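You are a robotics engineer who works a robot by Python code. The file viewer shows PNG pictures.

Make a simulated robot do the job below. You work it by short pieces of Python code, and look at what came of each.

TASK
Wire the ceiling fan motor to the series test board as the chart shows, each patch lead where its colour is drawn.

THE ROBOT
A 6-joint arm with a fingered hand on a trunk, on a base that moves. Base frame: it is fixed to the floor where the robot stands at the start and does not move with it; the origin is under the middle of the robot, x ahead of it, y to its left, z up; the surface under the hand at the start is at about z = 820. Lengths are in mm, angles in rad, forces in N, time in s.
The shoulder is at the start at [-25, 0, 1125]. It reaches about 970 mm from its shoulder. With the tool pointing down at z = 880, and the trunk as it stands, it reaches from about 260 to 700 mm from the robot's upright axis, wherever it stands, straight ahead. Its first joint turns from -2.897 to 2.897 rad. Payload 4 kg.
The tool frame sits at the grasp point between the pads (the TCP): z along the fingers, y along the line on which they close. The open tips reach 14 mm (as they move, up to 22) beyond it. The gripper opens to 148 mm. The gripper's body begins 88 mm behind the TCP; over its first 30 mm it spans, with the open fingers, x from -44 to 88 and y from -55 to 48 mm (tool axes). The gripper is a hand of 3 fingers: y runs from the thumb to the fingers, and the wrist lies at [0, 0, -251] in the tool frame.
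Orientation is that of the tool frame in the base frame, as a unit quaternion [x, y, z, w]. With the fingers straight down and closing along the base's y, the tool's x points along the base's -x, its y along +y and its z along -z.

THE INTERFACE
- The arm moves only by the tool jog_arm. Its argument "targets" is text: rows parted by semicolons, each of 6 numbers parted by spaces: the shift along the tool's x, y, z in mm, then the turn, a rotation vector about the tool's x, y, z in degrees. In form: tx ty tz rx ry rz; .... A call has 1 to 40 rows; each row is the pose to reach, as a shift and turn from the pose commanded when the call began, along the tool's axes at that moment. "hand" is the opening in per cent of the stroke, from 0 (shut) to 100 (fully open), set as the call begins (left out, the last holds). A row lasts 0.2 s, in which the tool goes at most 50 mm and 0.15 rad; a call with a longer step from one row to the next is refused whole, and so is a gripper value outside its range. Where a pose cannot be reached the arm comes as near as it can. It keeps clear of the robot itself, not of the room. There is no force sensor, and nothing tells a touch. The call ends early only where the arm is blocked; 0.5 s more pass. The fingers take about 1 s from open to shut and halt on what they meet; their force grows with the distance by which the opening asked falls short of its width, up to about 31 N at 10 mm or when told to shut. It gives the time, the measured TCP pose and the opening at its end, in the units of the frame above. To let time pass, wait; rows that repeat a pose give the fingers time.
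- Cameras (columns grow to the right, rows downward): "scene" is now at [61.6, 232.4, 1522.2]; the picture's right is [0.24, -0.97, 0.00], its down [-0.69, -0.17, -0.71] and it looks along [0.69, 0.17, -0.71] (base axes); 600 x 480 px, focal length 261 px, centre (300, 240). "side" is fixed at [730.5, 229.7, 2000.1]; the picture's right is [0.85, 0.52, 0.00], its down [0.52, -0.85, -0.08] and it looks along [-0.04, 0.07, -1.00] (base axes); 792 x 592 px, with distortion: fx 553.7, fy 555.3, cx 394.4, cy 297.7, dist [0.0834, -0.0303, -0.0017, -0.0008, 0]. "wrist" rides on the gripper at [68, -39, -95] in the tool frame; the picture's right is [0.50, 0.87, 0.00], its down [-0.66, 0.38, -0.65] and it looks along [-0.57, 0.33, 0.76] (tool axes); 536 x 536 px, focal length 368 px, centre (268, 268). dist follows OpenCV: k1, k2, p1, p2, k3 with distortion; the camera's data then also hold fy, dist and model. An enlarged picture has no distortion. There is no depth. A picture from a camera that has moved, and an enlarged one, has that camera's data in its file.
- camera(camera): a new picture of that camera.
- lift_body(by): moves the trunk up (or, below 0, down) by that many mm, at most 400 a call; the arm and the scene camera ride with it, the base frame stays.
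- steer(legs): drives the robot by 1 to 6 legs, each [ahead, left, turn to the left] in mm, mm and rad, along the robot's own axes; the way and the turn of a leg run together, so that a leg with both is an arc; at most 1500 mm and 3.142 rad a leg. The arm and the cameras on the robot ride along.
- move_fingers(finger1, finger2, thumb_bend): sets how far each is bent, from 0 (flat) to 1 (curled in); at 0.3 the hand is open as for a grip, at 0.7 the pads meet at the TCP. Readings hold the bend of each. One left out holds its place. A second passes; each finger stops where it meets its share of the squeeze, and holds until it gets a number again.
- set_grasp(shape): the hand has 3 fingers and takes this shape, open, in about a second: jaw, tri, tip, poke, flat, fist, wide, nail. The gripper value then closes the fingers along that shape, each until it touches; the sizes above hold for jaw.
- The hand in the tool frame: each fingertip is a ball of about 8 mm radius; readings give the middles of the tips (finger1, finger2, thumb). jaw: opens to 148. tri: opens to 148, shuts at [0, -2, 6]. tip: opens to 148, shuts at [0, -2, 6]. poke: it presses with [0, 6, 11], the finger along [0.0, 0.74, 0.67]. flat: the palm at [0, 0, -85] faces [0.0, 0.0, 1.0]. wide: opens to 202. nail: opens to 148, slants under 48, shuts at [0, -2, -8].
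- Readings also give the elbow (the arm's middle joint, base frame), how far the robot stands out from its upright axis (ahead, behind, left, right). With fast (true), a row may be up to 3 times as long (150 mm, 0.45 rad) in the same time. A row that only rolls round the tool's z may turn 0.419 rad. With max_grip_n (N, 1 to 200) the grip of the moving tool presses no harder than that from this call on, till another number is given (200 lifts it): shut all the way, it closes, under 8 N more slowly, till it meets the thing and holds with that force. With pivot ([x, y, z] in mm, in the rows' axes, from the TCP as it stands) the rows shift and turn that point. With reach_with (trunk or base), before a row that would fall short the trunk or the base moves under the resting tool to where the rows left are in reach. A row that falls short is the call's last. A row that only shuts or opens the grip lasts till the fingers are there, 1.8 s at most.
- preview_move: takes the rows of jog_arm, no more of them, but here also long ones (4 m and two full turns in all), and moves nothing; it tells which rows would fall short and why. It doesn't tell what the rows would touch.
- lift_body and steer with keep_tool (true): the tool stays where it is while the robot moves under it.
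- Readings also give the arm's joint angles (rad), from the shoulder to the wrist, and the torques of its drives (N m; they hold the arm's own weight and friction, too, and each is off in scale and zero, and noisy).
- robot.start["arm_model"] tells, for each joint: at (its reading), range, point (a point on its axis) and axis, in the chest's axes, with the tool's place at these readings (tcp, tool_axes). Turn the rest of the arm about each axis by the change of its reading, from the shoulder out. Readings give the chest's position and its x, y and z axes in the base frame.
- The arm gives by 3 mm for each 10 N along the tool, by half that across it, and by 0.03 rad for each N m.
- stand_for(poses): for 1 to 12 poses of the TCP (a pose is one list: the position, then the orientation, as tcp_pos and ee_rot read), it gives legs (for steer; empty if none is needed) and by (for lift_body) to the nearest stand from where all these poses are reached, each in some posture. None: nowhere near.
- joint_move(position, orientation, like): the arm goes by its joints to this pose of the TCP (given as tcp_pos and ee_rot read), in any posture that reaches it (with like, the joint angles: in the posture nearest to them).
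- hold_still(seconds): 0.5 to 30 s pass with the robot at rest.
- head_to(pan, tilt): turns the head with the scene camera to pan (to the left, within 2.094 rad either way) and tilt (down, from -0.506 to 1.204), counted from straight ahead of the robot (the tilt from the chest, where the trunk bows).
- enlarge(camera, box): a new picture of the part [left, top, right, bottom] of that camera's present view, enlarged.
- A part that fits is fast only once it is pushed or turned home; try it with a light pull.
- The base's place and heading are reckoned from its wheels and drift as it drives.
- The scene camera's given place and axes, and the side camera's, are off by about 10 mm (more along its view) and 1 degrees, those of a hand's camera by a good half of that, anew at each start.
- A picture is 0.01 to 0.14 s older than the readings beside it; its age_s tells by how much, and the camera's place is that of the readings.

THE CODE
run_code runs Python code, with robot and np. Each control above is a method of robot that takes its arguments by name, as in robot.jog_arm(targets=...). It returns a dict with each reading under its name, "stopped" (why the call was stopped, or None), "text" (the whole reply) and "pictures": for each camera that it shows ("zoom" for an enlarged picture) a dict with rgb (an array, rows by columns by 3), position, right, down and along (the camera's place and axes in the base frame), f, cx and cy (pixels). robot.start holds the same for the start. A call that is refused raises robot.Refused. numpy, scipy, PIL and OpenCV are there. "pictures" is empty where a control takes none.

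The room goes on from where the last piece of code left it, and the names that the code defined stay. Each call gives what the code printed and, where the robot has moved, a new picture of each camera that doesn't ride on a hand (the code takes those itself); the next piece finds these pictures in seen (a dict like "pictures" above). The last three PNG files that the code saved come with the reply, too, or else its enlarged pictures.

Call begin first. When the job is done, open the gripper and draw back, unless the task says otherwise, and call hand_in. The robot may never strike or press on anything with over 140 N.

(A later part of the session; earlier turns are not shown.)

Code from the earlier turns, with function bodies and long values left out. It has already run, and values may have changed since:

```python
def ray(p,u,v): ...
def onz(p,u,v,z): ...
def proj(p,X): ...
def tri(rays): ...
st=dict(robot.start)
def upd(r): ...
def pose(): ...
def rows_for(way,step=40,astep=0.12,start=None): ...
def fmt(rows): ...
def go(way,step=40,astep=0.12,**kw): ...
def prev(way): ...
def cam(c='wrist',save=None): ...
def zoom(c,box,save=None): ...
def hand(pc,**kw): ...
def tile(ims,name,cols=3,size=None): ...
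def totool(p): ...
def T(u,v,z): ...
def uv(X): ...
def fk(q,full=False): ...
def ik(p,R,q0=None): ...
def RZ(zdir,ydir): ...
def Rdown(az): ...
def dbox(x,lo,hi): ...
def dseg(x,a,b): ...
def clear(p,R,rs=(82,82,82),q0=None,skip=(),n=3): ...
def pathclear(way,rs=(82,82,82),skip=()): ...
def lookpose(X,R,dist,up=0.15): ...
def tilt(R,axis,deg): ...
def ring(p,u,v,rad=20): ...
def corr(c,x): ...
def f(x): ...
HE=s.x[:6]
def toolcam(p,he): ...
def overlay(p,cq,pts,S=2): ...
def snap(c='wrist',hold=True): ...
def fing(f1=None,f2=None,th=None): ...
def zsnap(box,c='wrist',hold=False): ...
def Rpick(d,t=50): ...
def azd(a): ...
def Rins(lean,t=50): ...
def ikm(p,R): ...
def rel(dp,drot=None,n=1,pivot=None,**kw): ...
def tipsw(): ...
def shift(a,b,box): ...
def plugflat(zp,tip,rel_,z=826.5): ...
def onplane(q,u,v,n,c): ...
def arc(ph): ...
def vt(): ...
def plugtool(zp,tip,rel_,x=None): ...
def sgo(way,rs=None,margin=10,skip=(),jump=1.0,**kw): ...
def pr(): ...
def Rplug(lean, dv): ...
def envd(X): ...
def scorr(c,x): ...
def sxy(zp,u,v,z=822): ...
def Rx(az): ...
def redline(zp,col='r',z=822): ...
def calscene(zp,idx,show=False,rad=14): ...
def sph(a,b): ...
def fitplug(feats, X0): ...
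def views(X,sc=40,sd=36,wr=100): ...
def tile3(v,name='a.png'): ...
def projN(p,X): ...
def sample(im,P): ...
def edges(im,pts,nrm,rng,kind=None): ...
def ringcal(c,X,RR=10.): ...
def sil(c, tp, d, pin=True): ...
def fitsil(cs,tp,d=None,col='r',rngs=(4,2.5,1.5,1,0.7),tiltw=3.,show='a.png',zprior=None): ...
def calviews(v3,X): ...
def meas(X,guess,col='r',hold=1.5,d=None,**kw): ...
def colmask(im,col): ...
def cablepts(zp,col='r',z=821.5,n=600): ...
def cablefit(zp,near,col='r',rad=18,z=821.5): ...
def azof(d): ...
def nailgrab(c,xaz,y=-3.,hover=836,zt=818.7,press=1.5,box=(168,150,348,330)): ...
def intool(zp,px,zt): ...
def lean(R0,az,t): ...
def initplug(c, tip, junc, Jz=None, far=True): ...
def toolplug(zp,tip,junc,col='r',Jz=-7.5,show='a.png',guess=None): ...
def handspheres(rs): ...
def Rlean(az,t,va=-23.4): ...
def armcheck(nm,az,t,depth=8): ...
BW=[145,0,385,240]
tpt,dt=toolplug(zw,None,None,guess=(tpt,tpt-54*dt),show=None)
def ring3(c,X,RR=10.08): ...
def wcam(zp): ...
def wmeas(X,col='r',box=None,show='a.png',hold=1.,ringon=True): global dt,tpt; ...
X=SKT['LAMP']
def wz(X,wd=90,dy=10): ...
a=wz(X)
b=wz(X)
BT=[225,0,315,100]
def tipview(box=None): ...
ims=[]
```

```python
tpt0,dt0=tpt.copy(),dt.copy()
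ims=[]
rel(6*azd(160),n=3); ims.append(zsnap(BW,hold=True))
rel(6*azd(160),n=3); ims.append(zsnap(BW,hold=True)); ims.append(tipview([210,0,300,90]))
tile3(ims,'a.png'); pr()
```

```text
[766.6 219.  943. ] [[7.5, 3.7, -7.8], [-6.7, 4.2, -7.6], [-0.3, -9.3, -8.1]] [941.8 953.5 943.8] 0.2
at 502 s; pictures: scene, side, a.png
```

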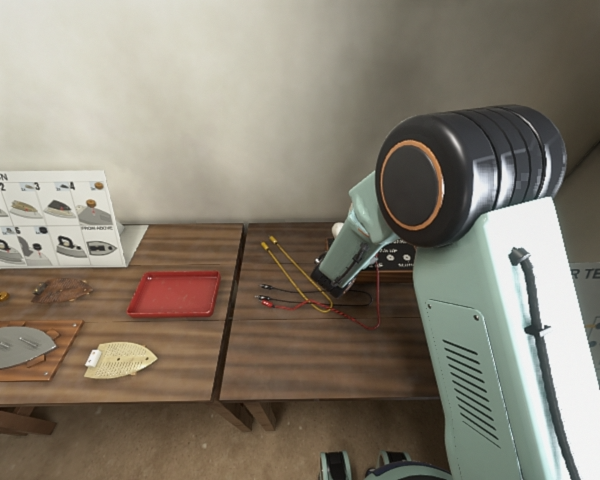

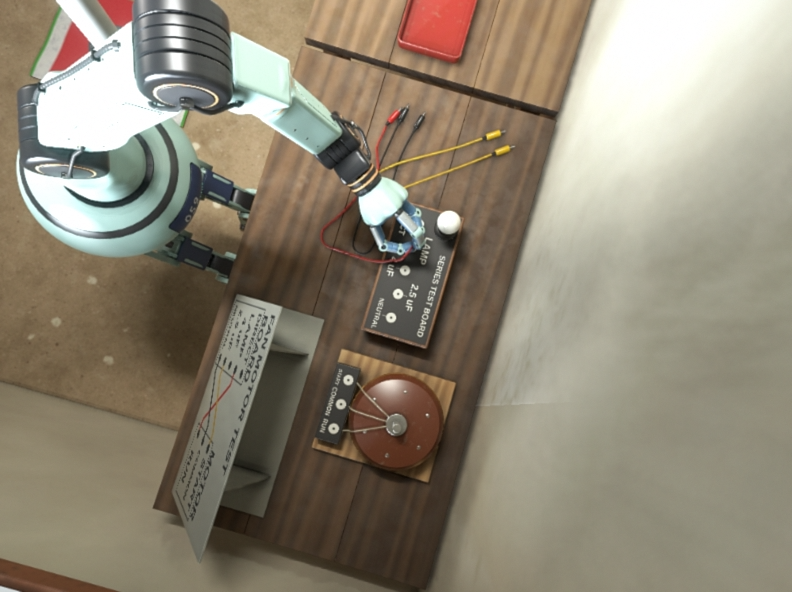

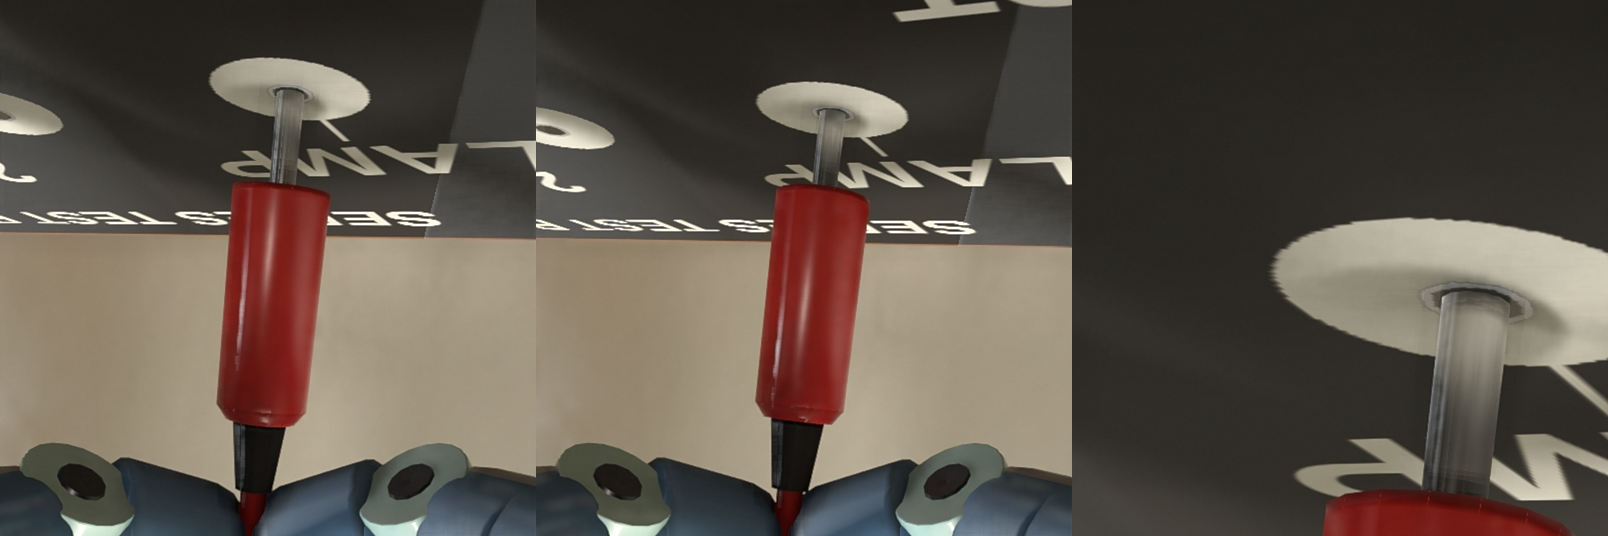

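```python
Jt=np.array([12.7,-6.6,-1.])
def joff(X,Jt_=None):
    zw=zsnap(BW,hold=True); c=wcam(zw); P,R=pose(); Xr=ring3(c,X); J=P+R.apply(Jt if Jt_ is None else Jt_)
    print('junction-ring',uv(J-Xr)); return J-Xr,zw
o,zw=joff(X)
rel(np.r_[-o[:2]*0.8,0]); 
ims=[zsnap(BW,hold=True)]
rel([0,0,-2]); ims.append(zsnap(BW,hold=True))
rel([0,0,-2]); o,zw=joff(X); ims.append(zw)
tile3(ims,'a.png'); pr()
```

```text
ring off [-1.9  1.5  0.6] n 69 med 0.003
junction-ring [ 3.2 -2.5 49.3]
ring off [-1.4 -0.5  1.1] n 68 med 0.01
junction-ring [-0.1 -0.3 46.6]
[763.8 219.3 940.8] [[7.2, 4.8, -7.5], [-6.7, 4.2, -7.6], [-0.3, -9.3, -8.1]] [940.1 951.3 941.5] 0.2
at 506 s; pictures: scene, side, a.png
```

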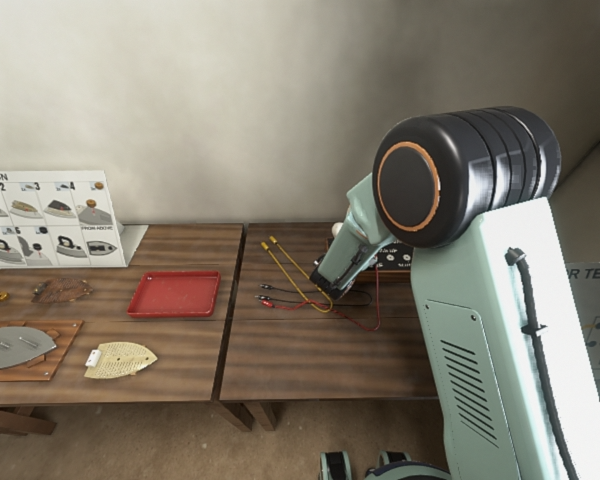

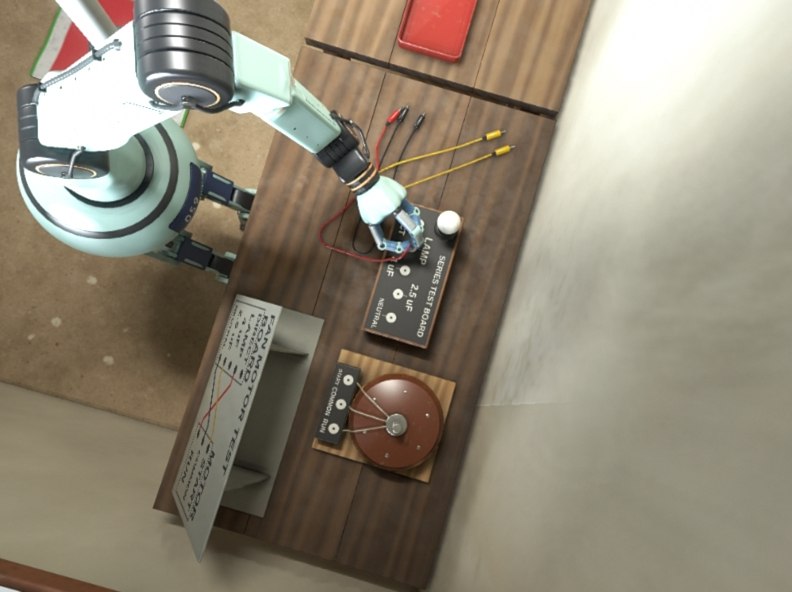

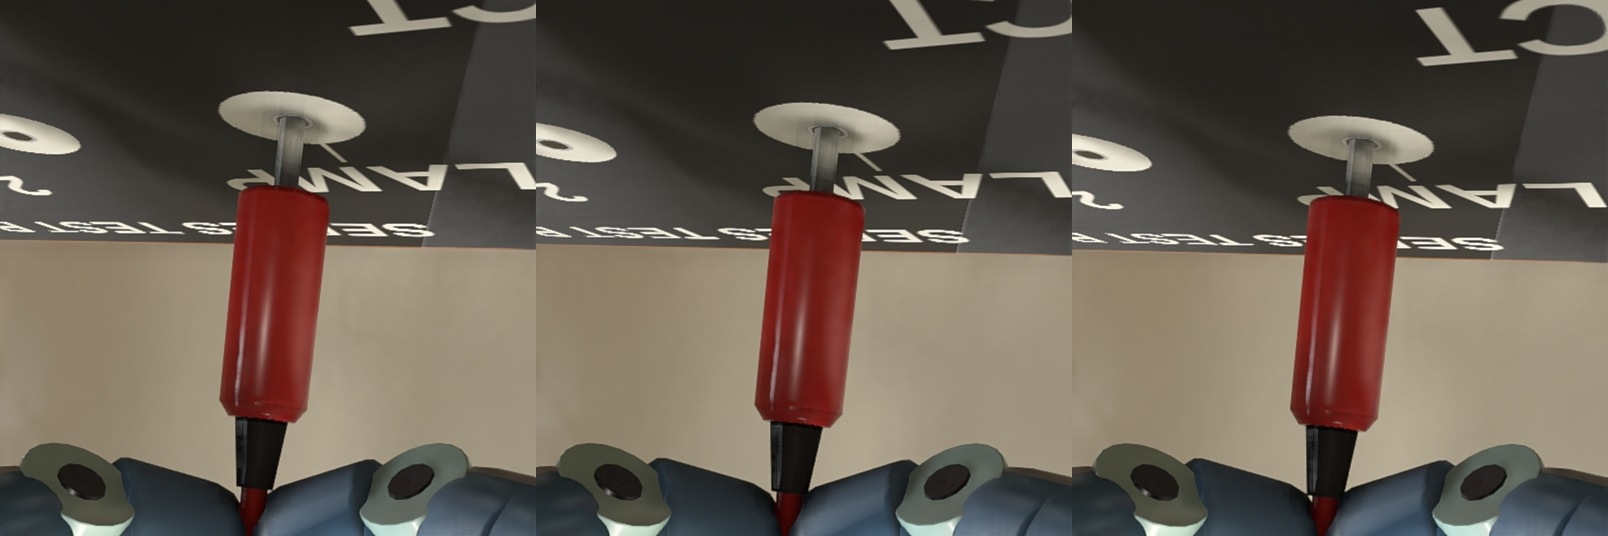

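```python
ims=[]
for i in range(3):
    rel([0,0,-2]); o,zw=joff(X); ims.append(zw)
tile3(ims,'a.png'); pr()
```

```text
ring off [-2.9  0.6  0.6] n 68 med 0.013
junction-ring [ 0.6 -0.2 44.4]
ring off [-2.1  1.2  0.9] n 70 med 0.004
junction-ring [ 0.7 -0.  43. ]
ring off [-2.   0.4  1.6] n 70 med 0.01
junction-ring [ 0.6 -0.6 41.1]
[763.8 219.9 935.9] [[7.2, 4.8, -7.5], [-6.7, 4.2, -7.6], [-0.3, -9.3, -8.1]] [935.2 946.4 936.6] 0.2
at 509 s; pictures: scene, side, a.png
```

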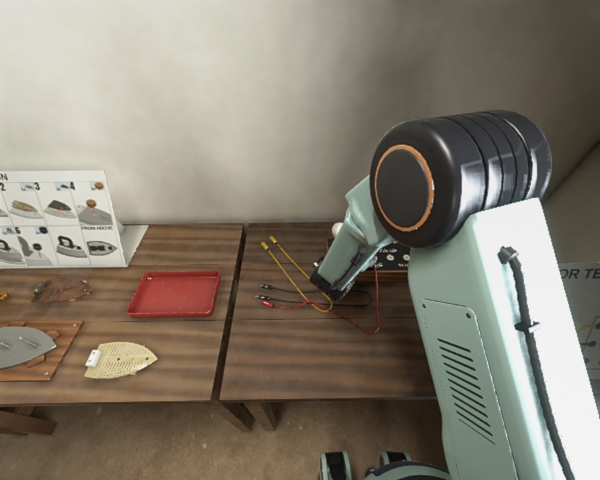

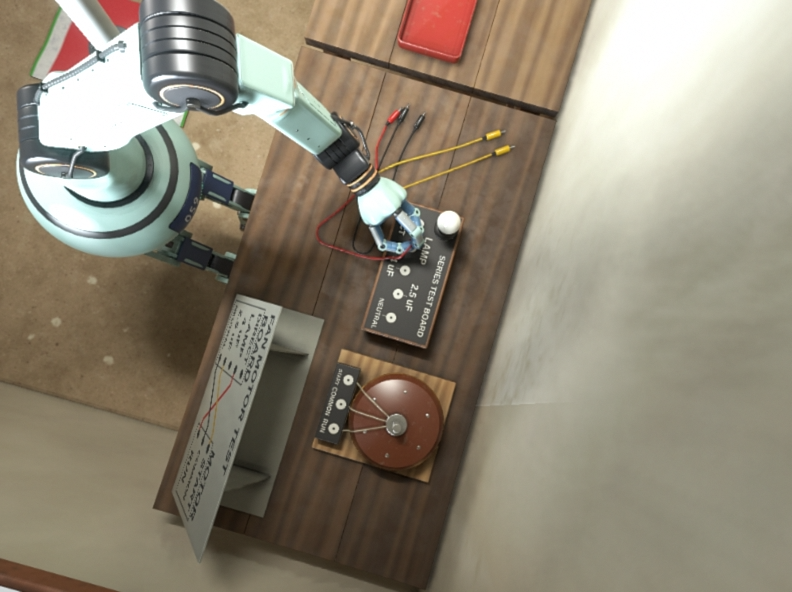

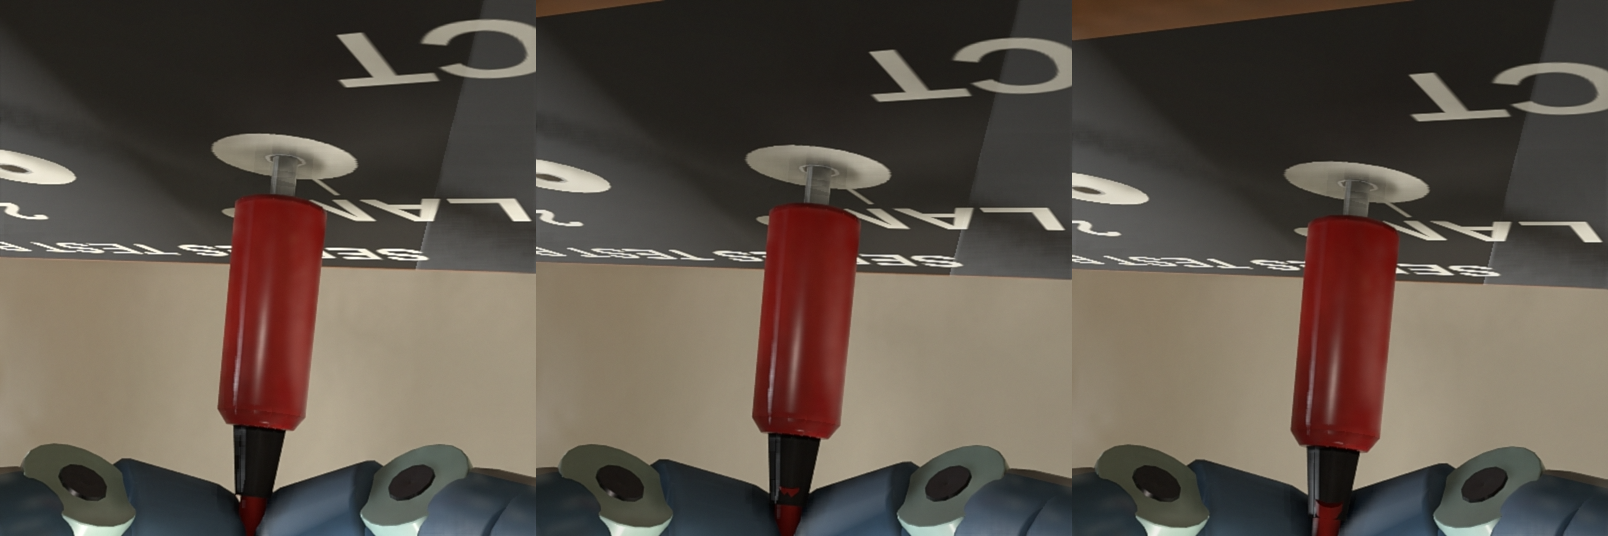

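```python
ims=[]
rel(-2*azd(150)); o,zw=joff(X); ims.append(zw)
for i in range(2):
    rel([0,0,-2]); o,zw=joff(X); ims.append(zw)
tile3(ims,'a.png'); pr(); print(st['joint torques'] if 'joint torques' in st else list(st))
```

```text
ring off [-2.1 -0.6  1.9] n 70 med 0.005
junction-ring [ 2.2 -1.5 41.1]
ring off [-3.   0.   1.1] n 70 med 0.003
junction-ring [ 2.6 -1.7 38.8]
ring off [-0.9  0.1  1.2] n 70 med 0.003
junction-ring [ 2.9 -2.1 36.7]
[767.3 218.1 931. ] [[7.2, 4.8, -7.5], [-6.6, 4.4, -7.2], [-0.3, -9.3, -8.1]] [930.4 941.3 931.7] 0.0
[-1.76, -15.33, -0.06, -2.1, 0.03, -0.58, -0.13]
at 512 s; pictures: scene, side, a.png
```

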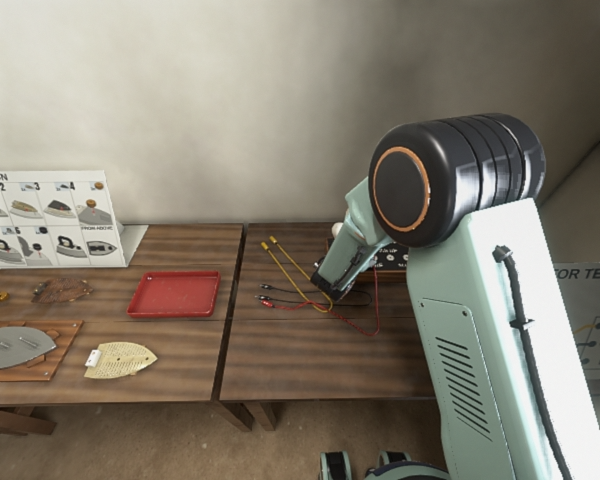

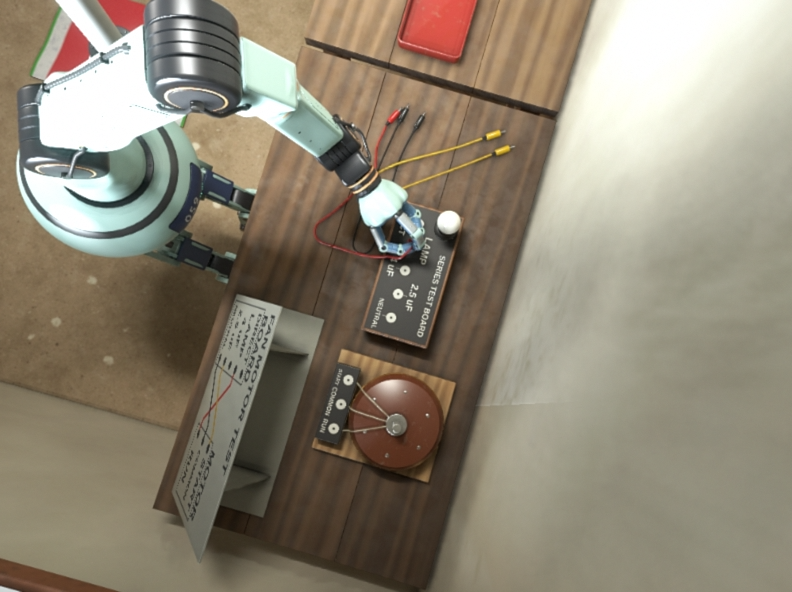

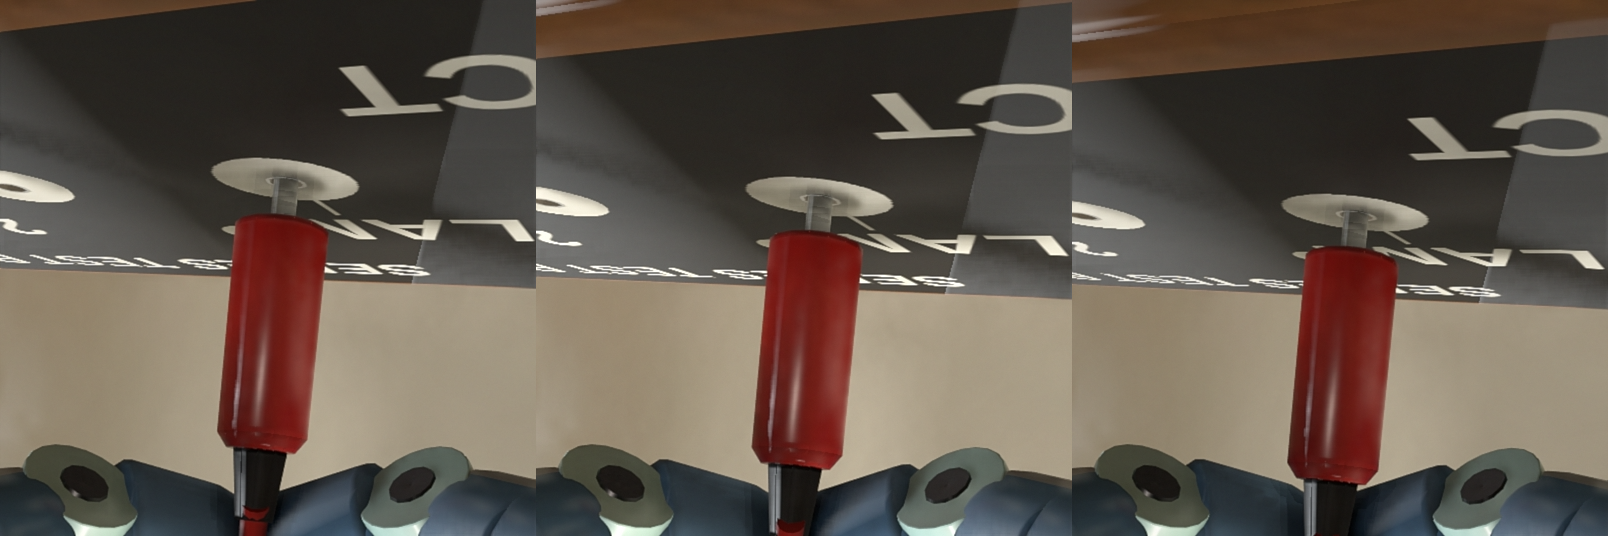

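```python
w=robot.camera(camera='wrist')['pictures']['wrist']
tile3([w,zsnap([200,180,320,300])],'a.png')
print(w['position'],uv(w['position']))
```

```text
[568.  431.5 906.3] [659.8 271.  906.3]
at 512 s; pictures: a.png
```

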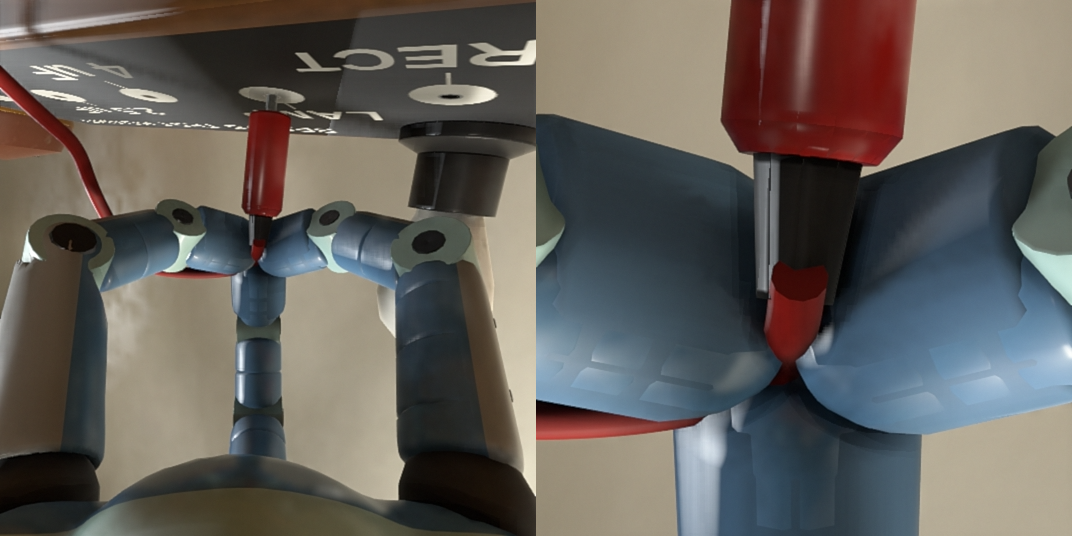

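```python
P,R=pose(); rs=[np.hypot(t[0],t[1]) for t in st['fingertips']]
for dz in (0,-5,-10): print(clear(P+[0,0,dz],R,rs,np.array(st['joint angles']),n=4)[2])
hand(0,max_grip_n=15)
ims=[]
B2=[145,40,385,280]
for i in range(2):
    rel([0,0,-2]); ims.append(zsnap(B2,hold=True)); print(st['joint torques'],st['grip_width'],st['fingertips'])
tile3(ims,'a.png'); pr()
```

```text
[(29.6, 'kn', 'board'), (30.5, 'mid', 'bulb'), (31.4, 'mid', 'board'), (32.3, 'kn', 'bulb')]
[(24.6, 'kn', 'board'), (26.4, 'mid', 'board'), (28.2, 'dj', 'board'), (32.5, 'dj', 'board')]
[(19.6, 'kn', 'board'), (21.4, 'mid', 'board'), (23.2, 'dj', 'board'), (27.5, 'dj', 'board')]
nail 0 w 0.0 [0.76, 0.75, 0.64] [[5.5, 3.7, -9.2], [-5.3, 3.0, -9.7], [0.2, -7.3, -9.3]]
[-2.32, -15.61, -0.44, -1.25, 0.15, -0.65, -0.07] 0.0 [[5.5, 3.7, -9.2], [-5.3, 3.0, -9.7], [0.2, -7.3, -9.3]]
[-2.09, -15.52, -0.42, -1.49, 0.14, -0.59, -0.2] 0.0 [[5.5, 3.7, -9.2], [-5.0, 3.9, -9.5], [0.2, -7.3, -9.3]]
[766.5 218.4 927.2] [[5.5, 3.7, -9.2], [-5.0, 3.9, -9.5], [0.2, -7.3, -9.3]] [928.3 937.1 928.8] 0.0
at 515 s; pictures: scene, side, a.png
```

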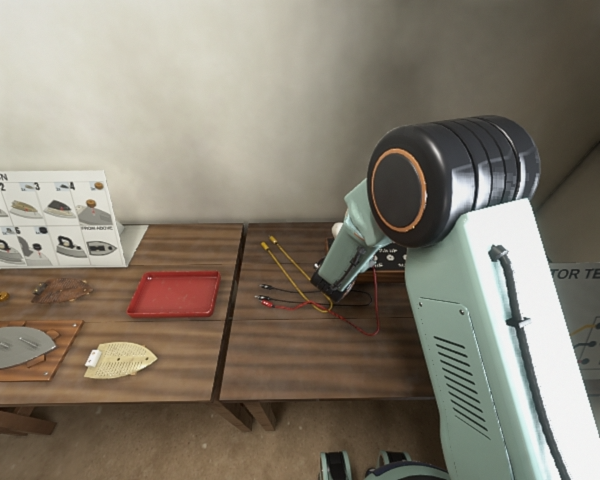

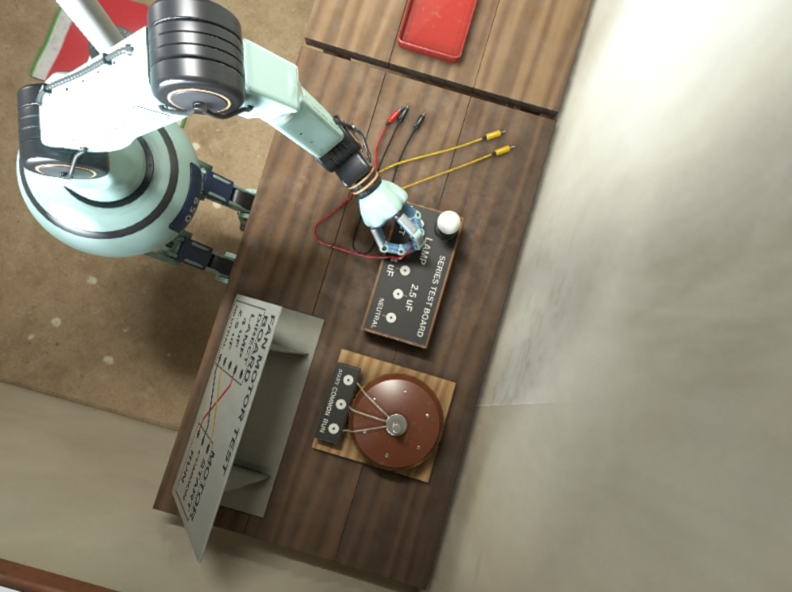

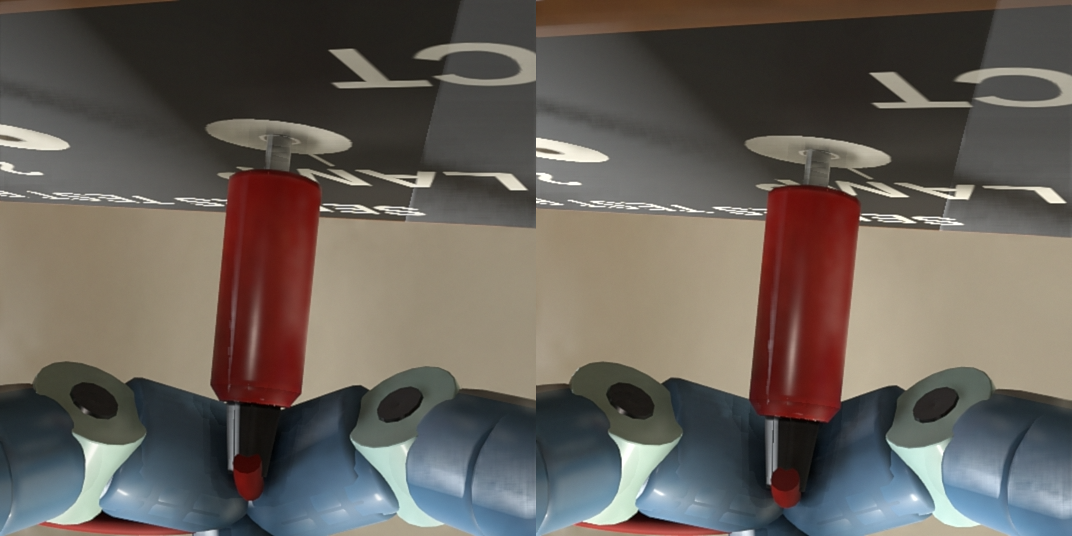

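```python
ims=[]
for i in range(2):
    rel([0,0,-2]); ims.append(zsnap(B2,hold=True)); print(st['joint torques'],st['grip_width'],st['fingertips']); pr()
tile3(ims,'a.png')
```

```text
[-2.48, -15.26, 0.05, -1.24, 0.23, -0.73, -0.07] 0.0 [[5.5, 3.7, -9.2], [-5.0, 3.9, -9.5], [0.2, -7.3, -9.3]]
[766.7 218.5 924.3] [[5.5, 3.7, -9.2], [-5.0, 3.9, -9.5], [0.2, -7.3, -9.3]] [925.4 934.2 925.9] 0.0
[-2.58, -14.71, 0.02, 0.12, 0.21, -0.94, -0.16] 0.0 [[5.5, 3.7, -9.2], [-5.0, 3.9, -9.5], [0.2, -7.3, -9.3]]
[767.  217.9 924. ] [[5.5, 3.7, -9.2], [-5.0, 3.9, -9.5], [0.2, -7.3, -9.3]] [925.1 933.9 925.6] 0.0
at 517 s; pictures: scene, side, a.png
```

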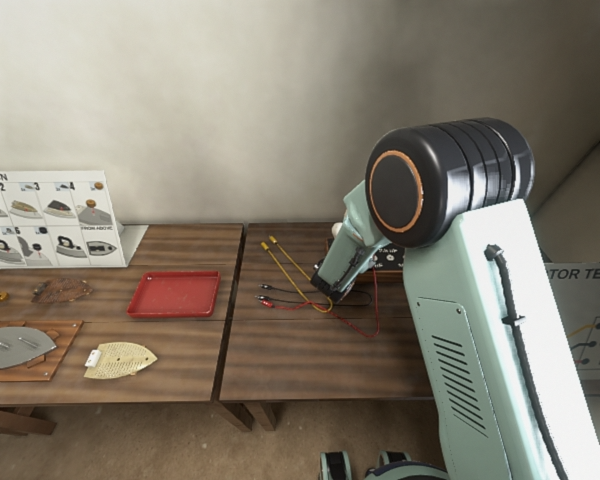

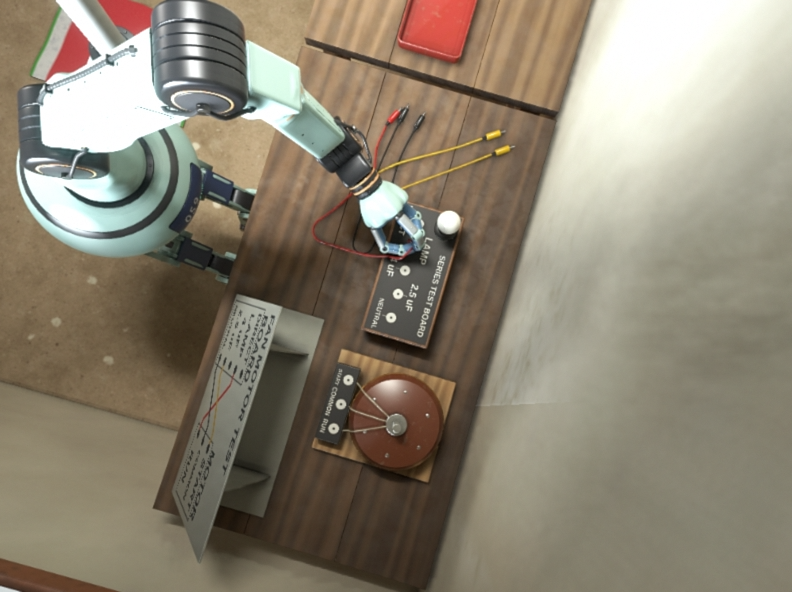

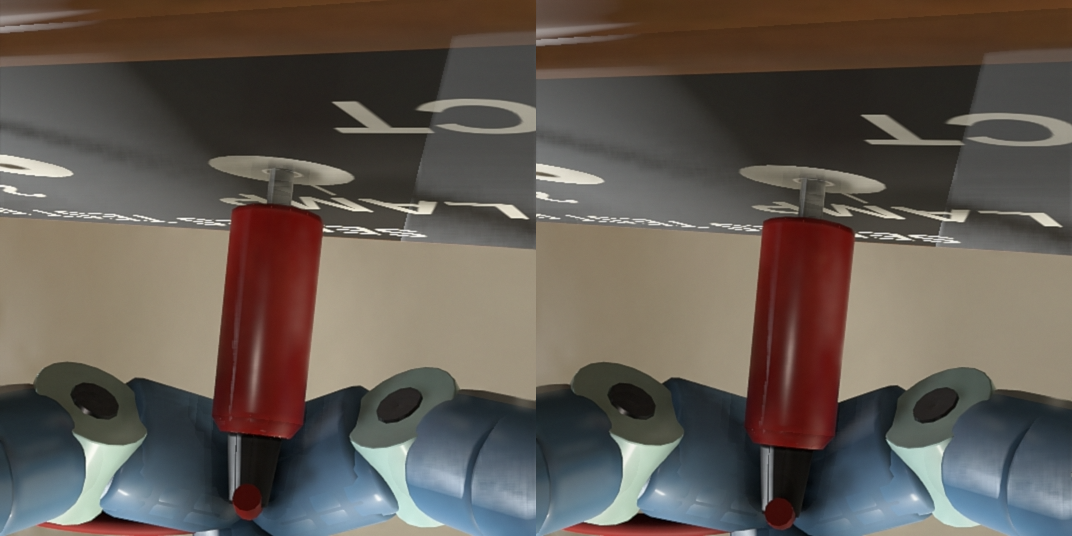

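```python
ims=[]
rel(np.array([0,0,8])+1.5*azd(150),n=4); ims.append(zsnap(B2,hold=True))
hand(14); ims.append(zsnap(B2,hold=True))
P,R=pose(); rel(R.apply([0,0,-20]),n=4); ims.append(robot.camera(camera='wrist')['pictures']['wrist'])
tile3(ims,'a.png')
```

```text
nail 14 w 22.2 [0.7, 0.7, 0.58] [[15.6, 9.7, -7.9], [-17.4, 10.4, -8.3], [0.4, -19.1, -7.9]]
at 523 s; pictures: scene, side, a.png
```

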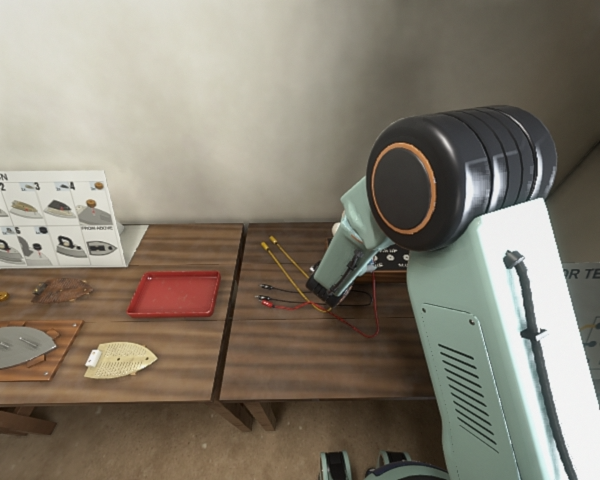

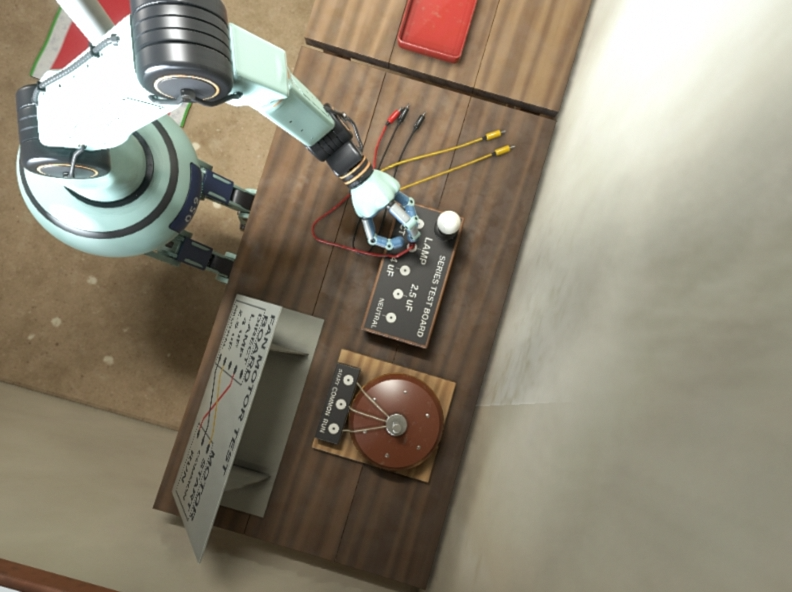

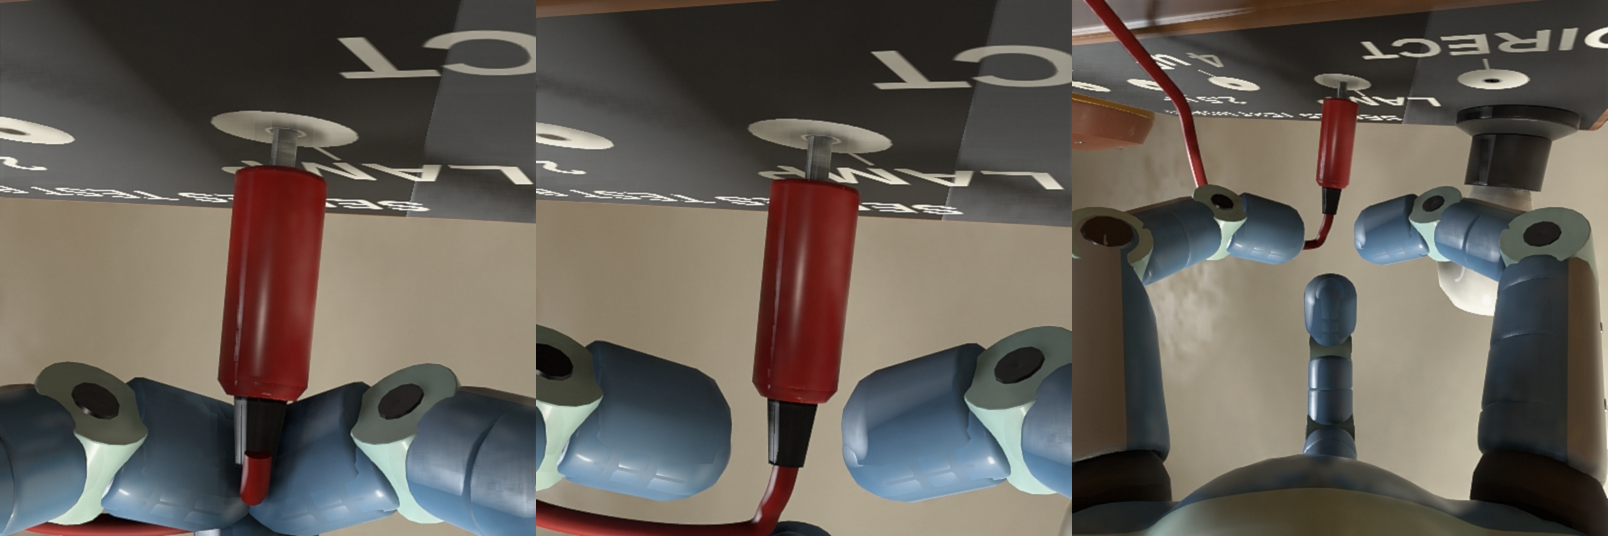

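```python
P,R=pose()
p1=P+R.apply([0,0,-15])+[0,0,25]
RV=Rx(115)
p2=X+[0,0,140]
sgo([(p1,R),(p1+[0,0,60],R),(p2,RV)],step=25)
upd(robot.set_grasp(shape='tip')); hand(22,max_grip_n=200)
tile3([robot.camera(camera='wrist')['pictures']['wrist']],'a.png'); print(st['joint torques'])
```

```text
check ((46.2, 'dj', 'bulb'), np.float64(0.0), np.float64(0.54), [-0.06, 0.5, 0.0, 1.45, -0.01, 1.07, -0.37])
at [ 675.6  410.3 1021.5] err [ 0.2 -0.1  0.6] ang 0.004 w 21.8 q [-0.063, 0.501, 0.0, 1.44, -0.009, 1.072, -0.377]
tip 22 w 31.7 [0.62, 0.62, 0.61] [[19.6, 11.9, 5.5], [-18.6, 12.7, 6.1], [0.2, -23.5, 6.4]]
[-0.26, -20.53, 0.01, -7.63, -0.01, -0.05, -0.18]
at 530 s; pictures: scene, side, a.png
```

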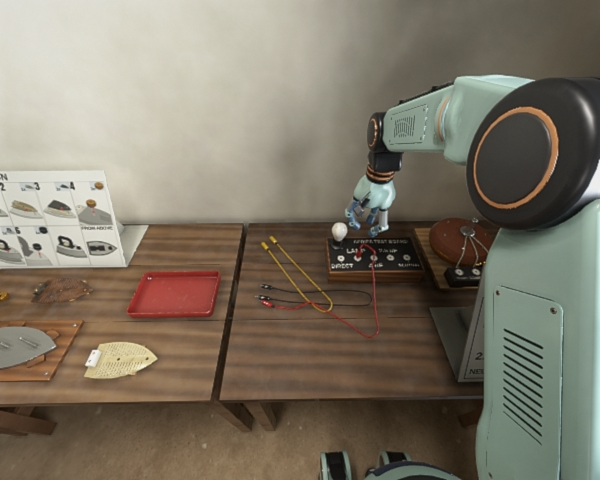

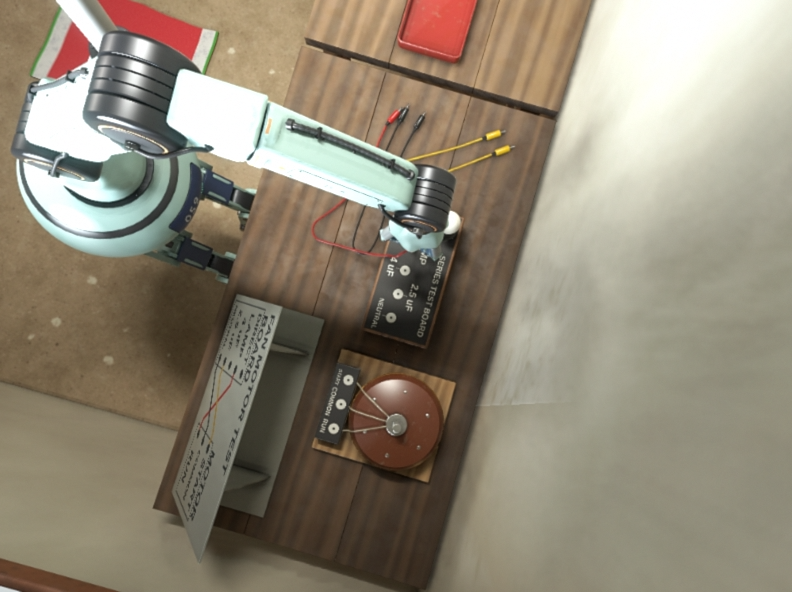

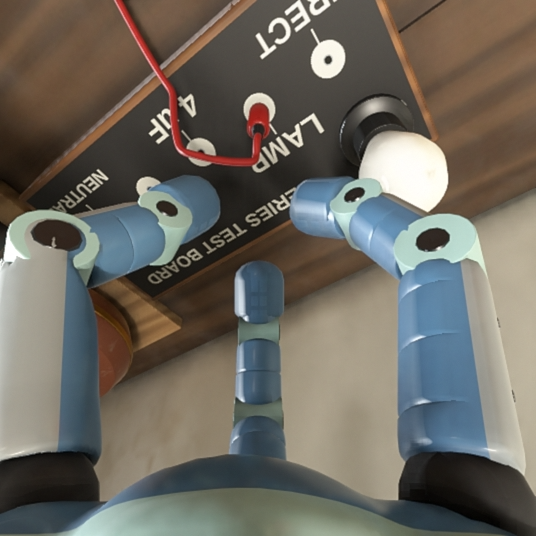

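```python
RV=Rx(112)
pc=X-RV.apply([0,-1.0,0])
sgo([(pc+[0,0,82],RV)],step=15,margin=5)
print(clear(pc+[0,0,26],RV,(16,16,16),np.array(st['joint angles']),n=4)[2])
zw=zsnap(BW,hold=True); c=wcam(zw); Xr=ring3(c,X); P,R=pose(); print('ring in tool',R.inv().apply(Xr-P))
tile3([robot.camera(camera='wrist')['pictures']['wrist'],zw],'a.png')
```

```text
check ((22.9, 'dj', 'bulb'), np.float64(0.0), np.float64(0.13), [-0.06, 0.57, 0.0, 1.5, -0.01, 0.94, -0.32])
at [675.7 409.8 962.1] err [-0.5 -1.2 -0.8] ang 0.005 w 31.8 q [-0.063, 0.576, 0.0, 1.491, -0.01, 0.949, -0.321]
[(11.9, 'tip', 'board'), (11.9, 'tip', 'board'), (11.9, 'tip', 'board'), (14.7, 'kn', 'bulb')]
ring off [-2.9  0.5  2.2] n 56 med 0.002
ring in tool [ 2.2 -2.  79. ]
at 532 s; pictures: scene, side, a.png
```

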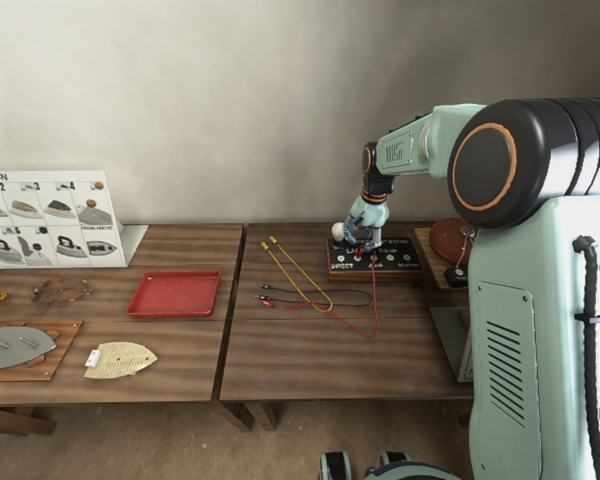

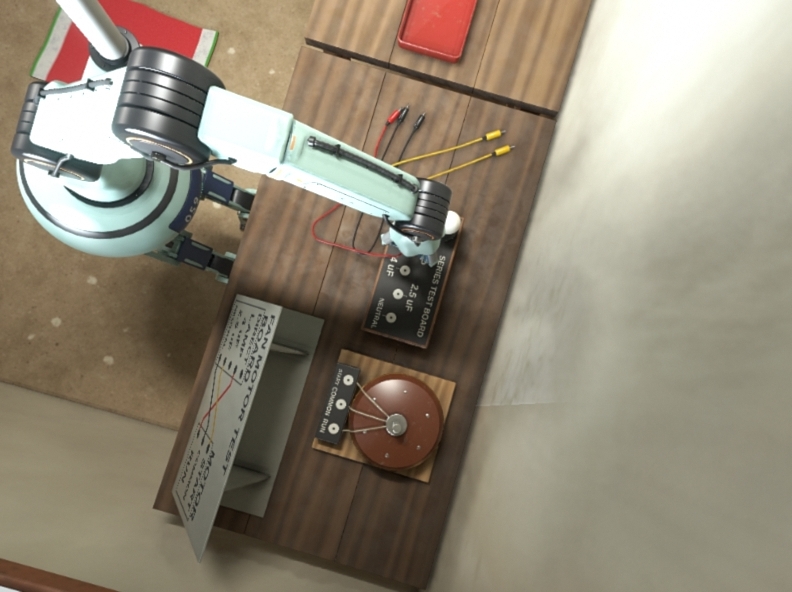

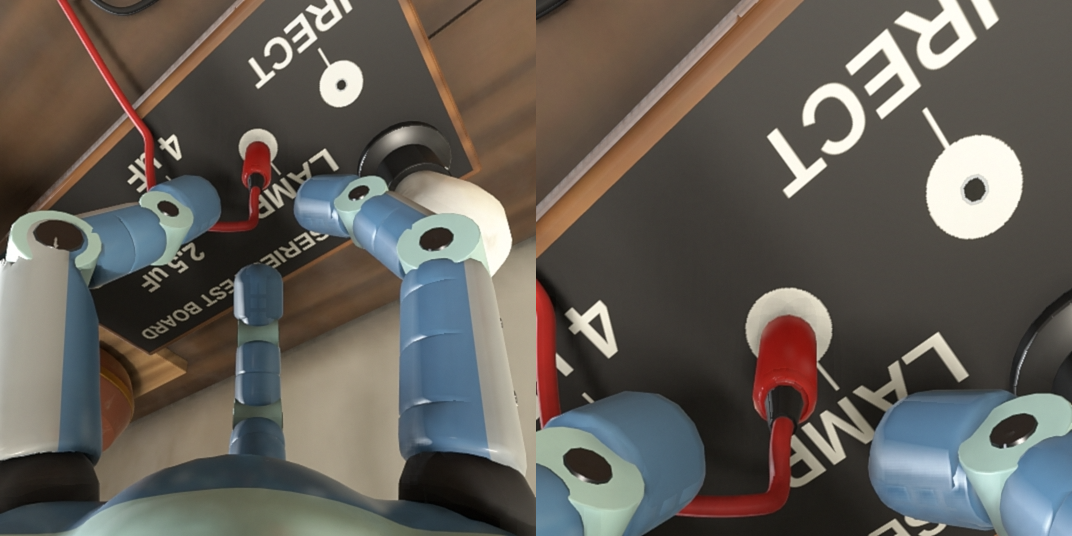

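```python
def wfull(): return robot.camera(camera='wrist')['pictures']['wrist']
B3=[180,130,340,290]
P,R=pose(); rel(R.apply([2.0,-1.2,0])); ims=[]
rel([0,0,-25],n=5); ims.append(wfull())
rel([0,0,-22],n=5); zw=zsnap(B3,hold=True); ims+= [wfull(),zw]
c=wcam(zw); Xr=ring3(c,X); P,R=pose(); print('ring in tool',R.inv().apply(Xr-P)); pr(); print(st['joint torques'])
tile3(ims,'a.png')
```

```text
ring off [-2.1  0.5  1.2] n 55 med 0.009
ring in tool [-0.7 -1.3 33.1]
[757.1 224.6 915.2] [[21.2, 11.5, 6.4], [-20.6, 11.9, 5.6], [0.2, -23.5, 6.4]] [908.8 909.5 908.9] 31.8
[0.03, -21.69, -0.13, -6.05, -0.09, 0.0, -0.09]
at 535 s; pictures: scene, side, a.png
```

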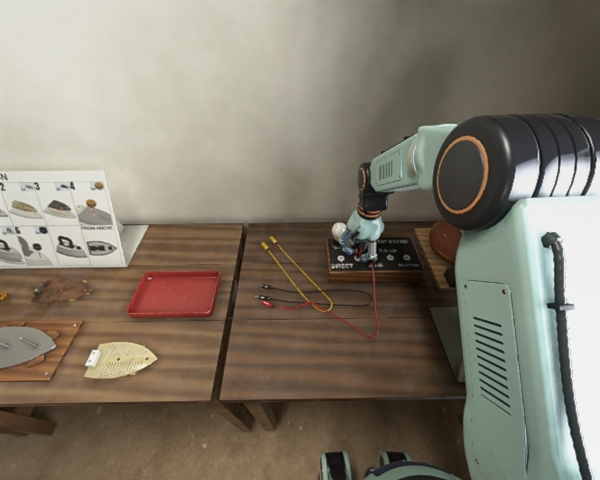

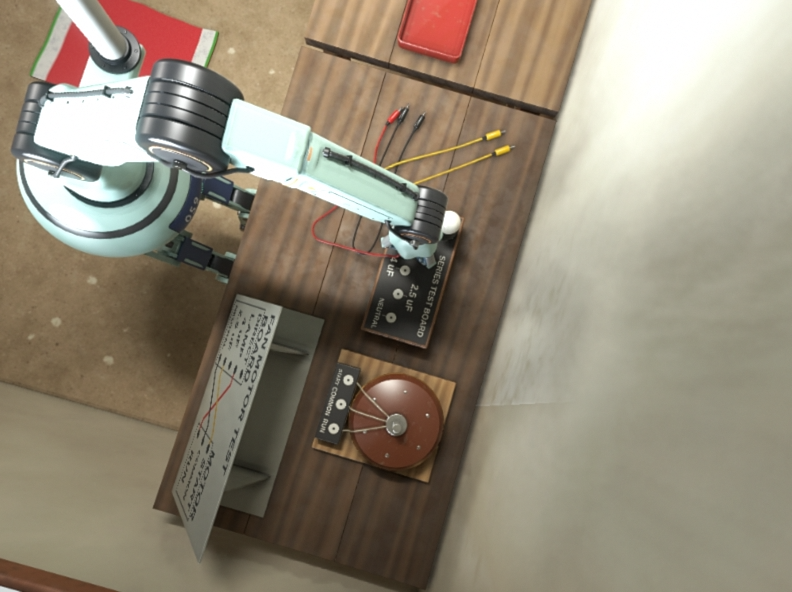

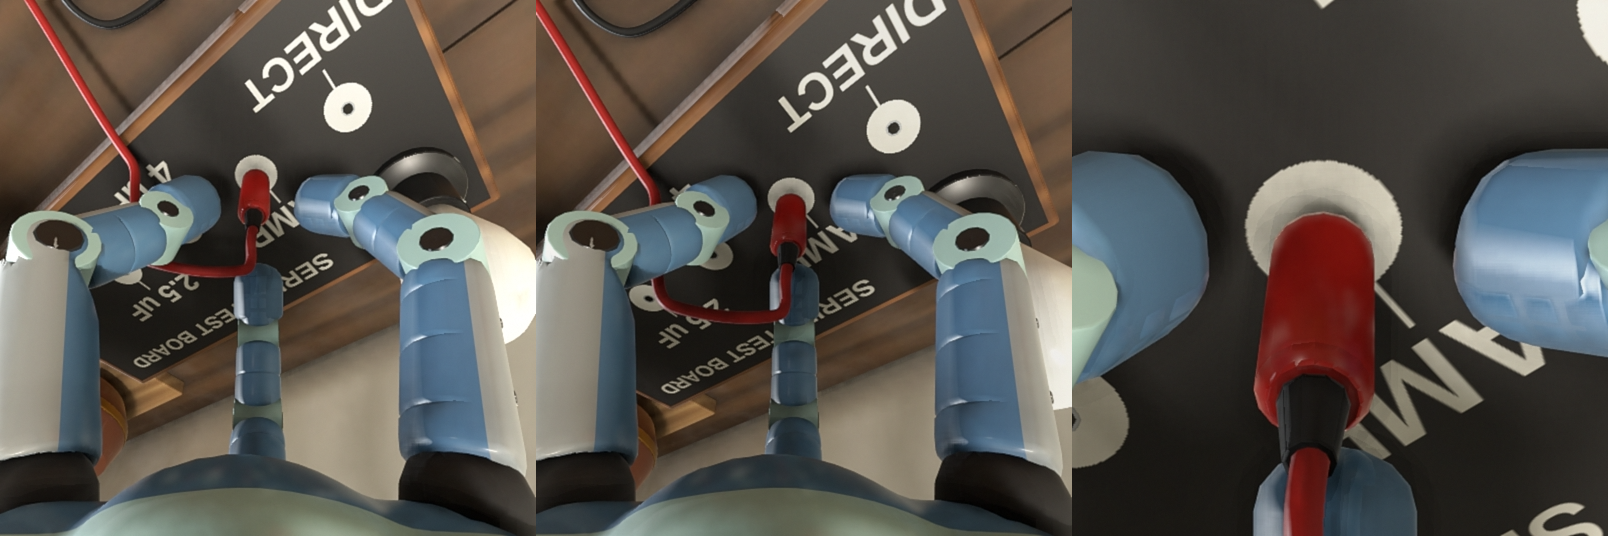

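```python
def tq(n=4):
    a=[]
    for i in range(n): upd(robot.hold_still(seconds=0.5)); a.append(st['joint torques'])
    return np.mean(a,0).round(2)
P,R=pose(); rel(R.apply([-0.7,-1.2,0])+[0,0,-2])
hand(0,max_grip_n=25); ims=[zsnap(B3,hold=True)]; print(tq(1))
for i in range(2):
    rel([0,0,-2.5]); zw=zsnap(B3,hold=True); ims.append(zw); c=wcam(zw); Xr=ring3(c,X); P,R=pose(); print('ring in tool',R.inv().apply(Xr-P)); pr(); print(st['joint torques'])
tile3(ims,'a.png')
```

```text
tip 0 w 7.4 [0.69, 0.68, 0.68] [[8.1, 6.3, 6.0], [-9.7, 5.9, 5.7], [0.3, -11.0, 6.0]]
[  0.1 -22.8  -0.3  -6.9  -0.1  -0.1  -0.1]
ring off [-6.5  3.5 12.8] n 26 med 0.054
ring in tool [ 4.8 -2.9 18.8]
[756.2 223.1 912.5] [[8.7, 5.7, 5.7], [-10.4, 6.1, 5.3], [0.2, -11.2, 4.4]] [906.8 907.2 908.1] 8.0
[-0.34, -20.43, 0.25, -6.0, -0.17, -0.08, -0.1]
ring off [-4.3  2.5  7.5] n 25 med 0.012
ring in tool [ 2.5 -1.5 22.6]
[756.3 223.8 911. ] [[9.2, 5.4, 4.8], [-10.4, 6.1, 5.3], [0.2, -11.2, 4.4]] [906.2 905.7 906.6] 8.1
[-0.24, -18.66, 0.08, -4.89, -0.05, -0.14, -0.03]
at 541 s; pictures: scene, side, a.png
```

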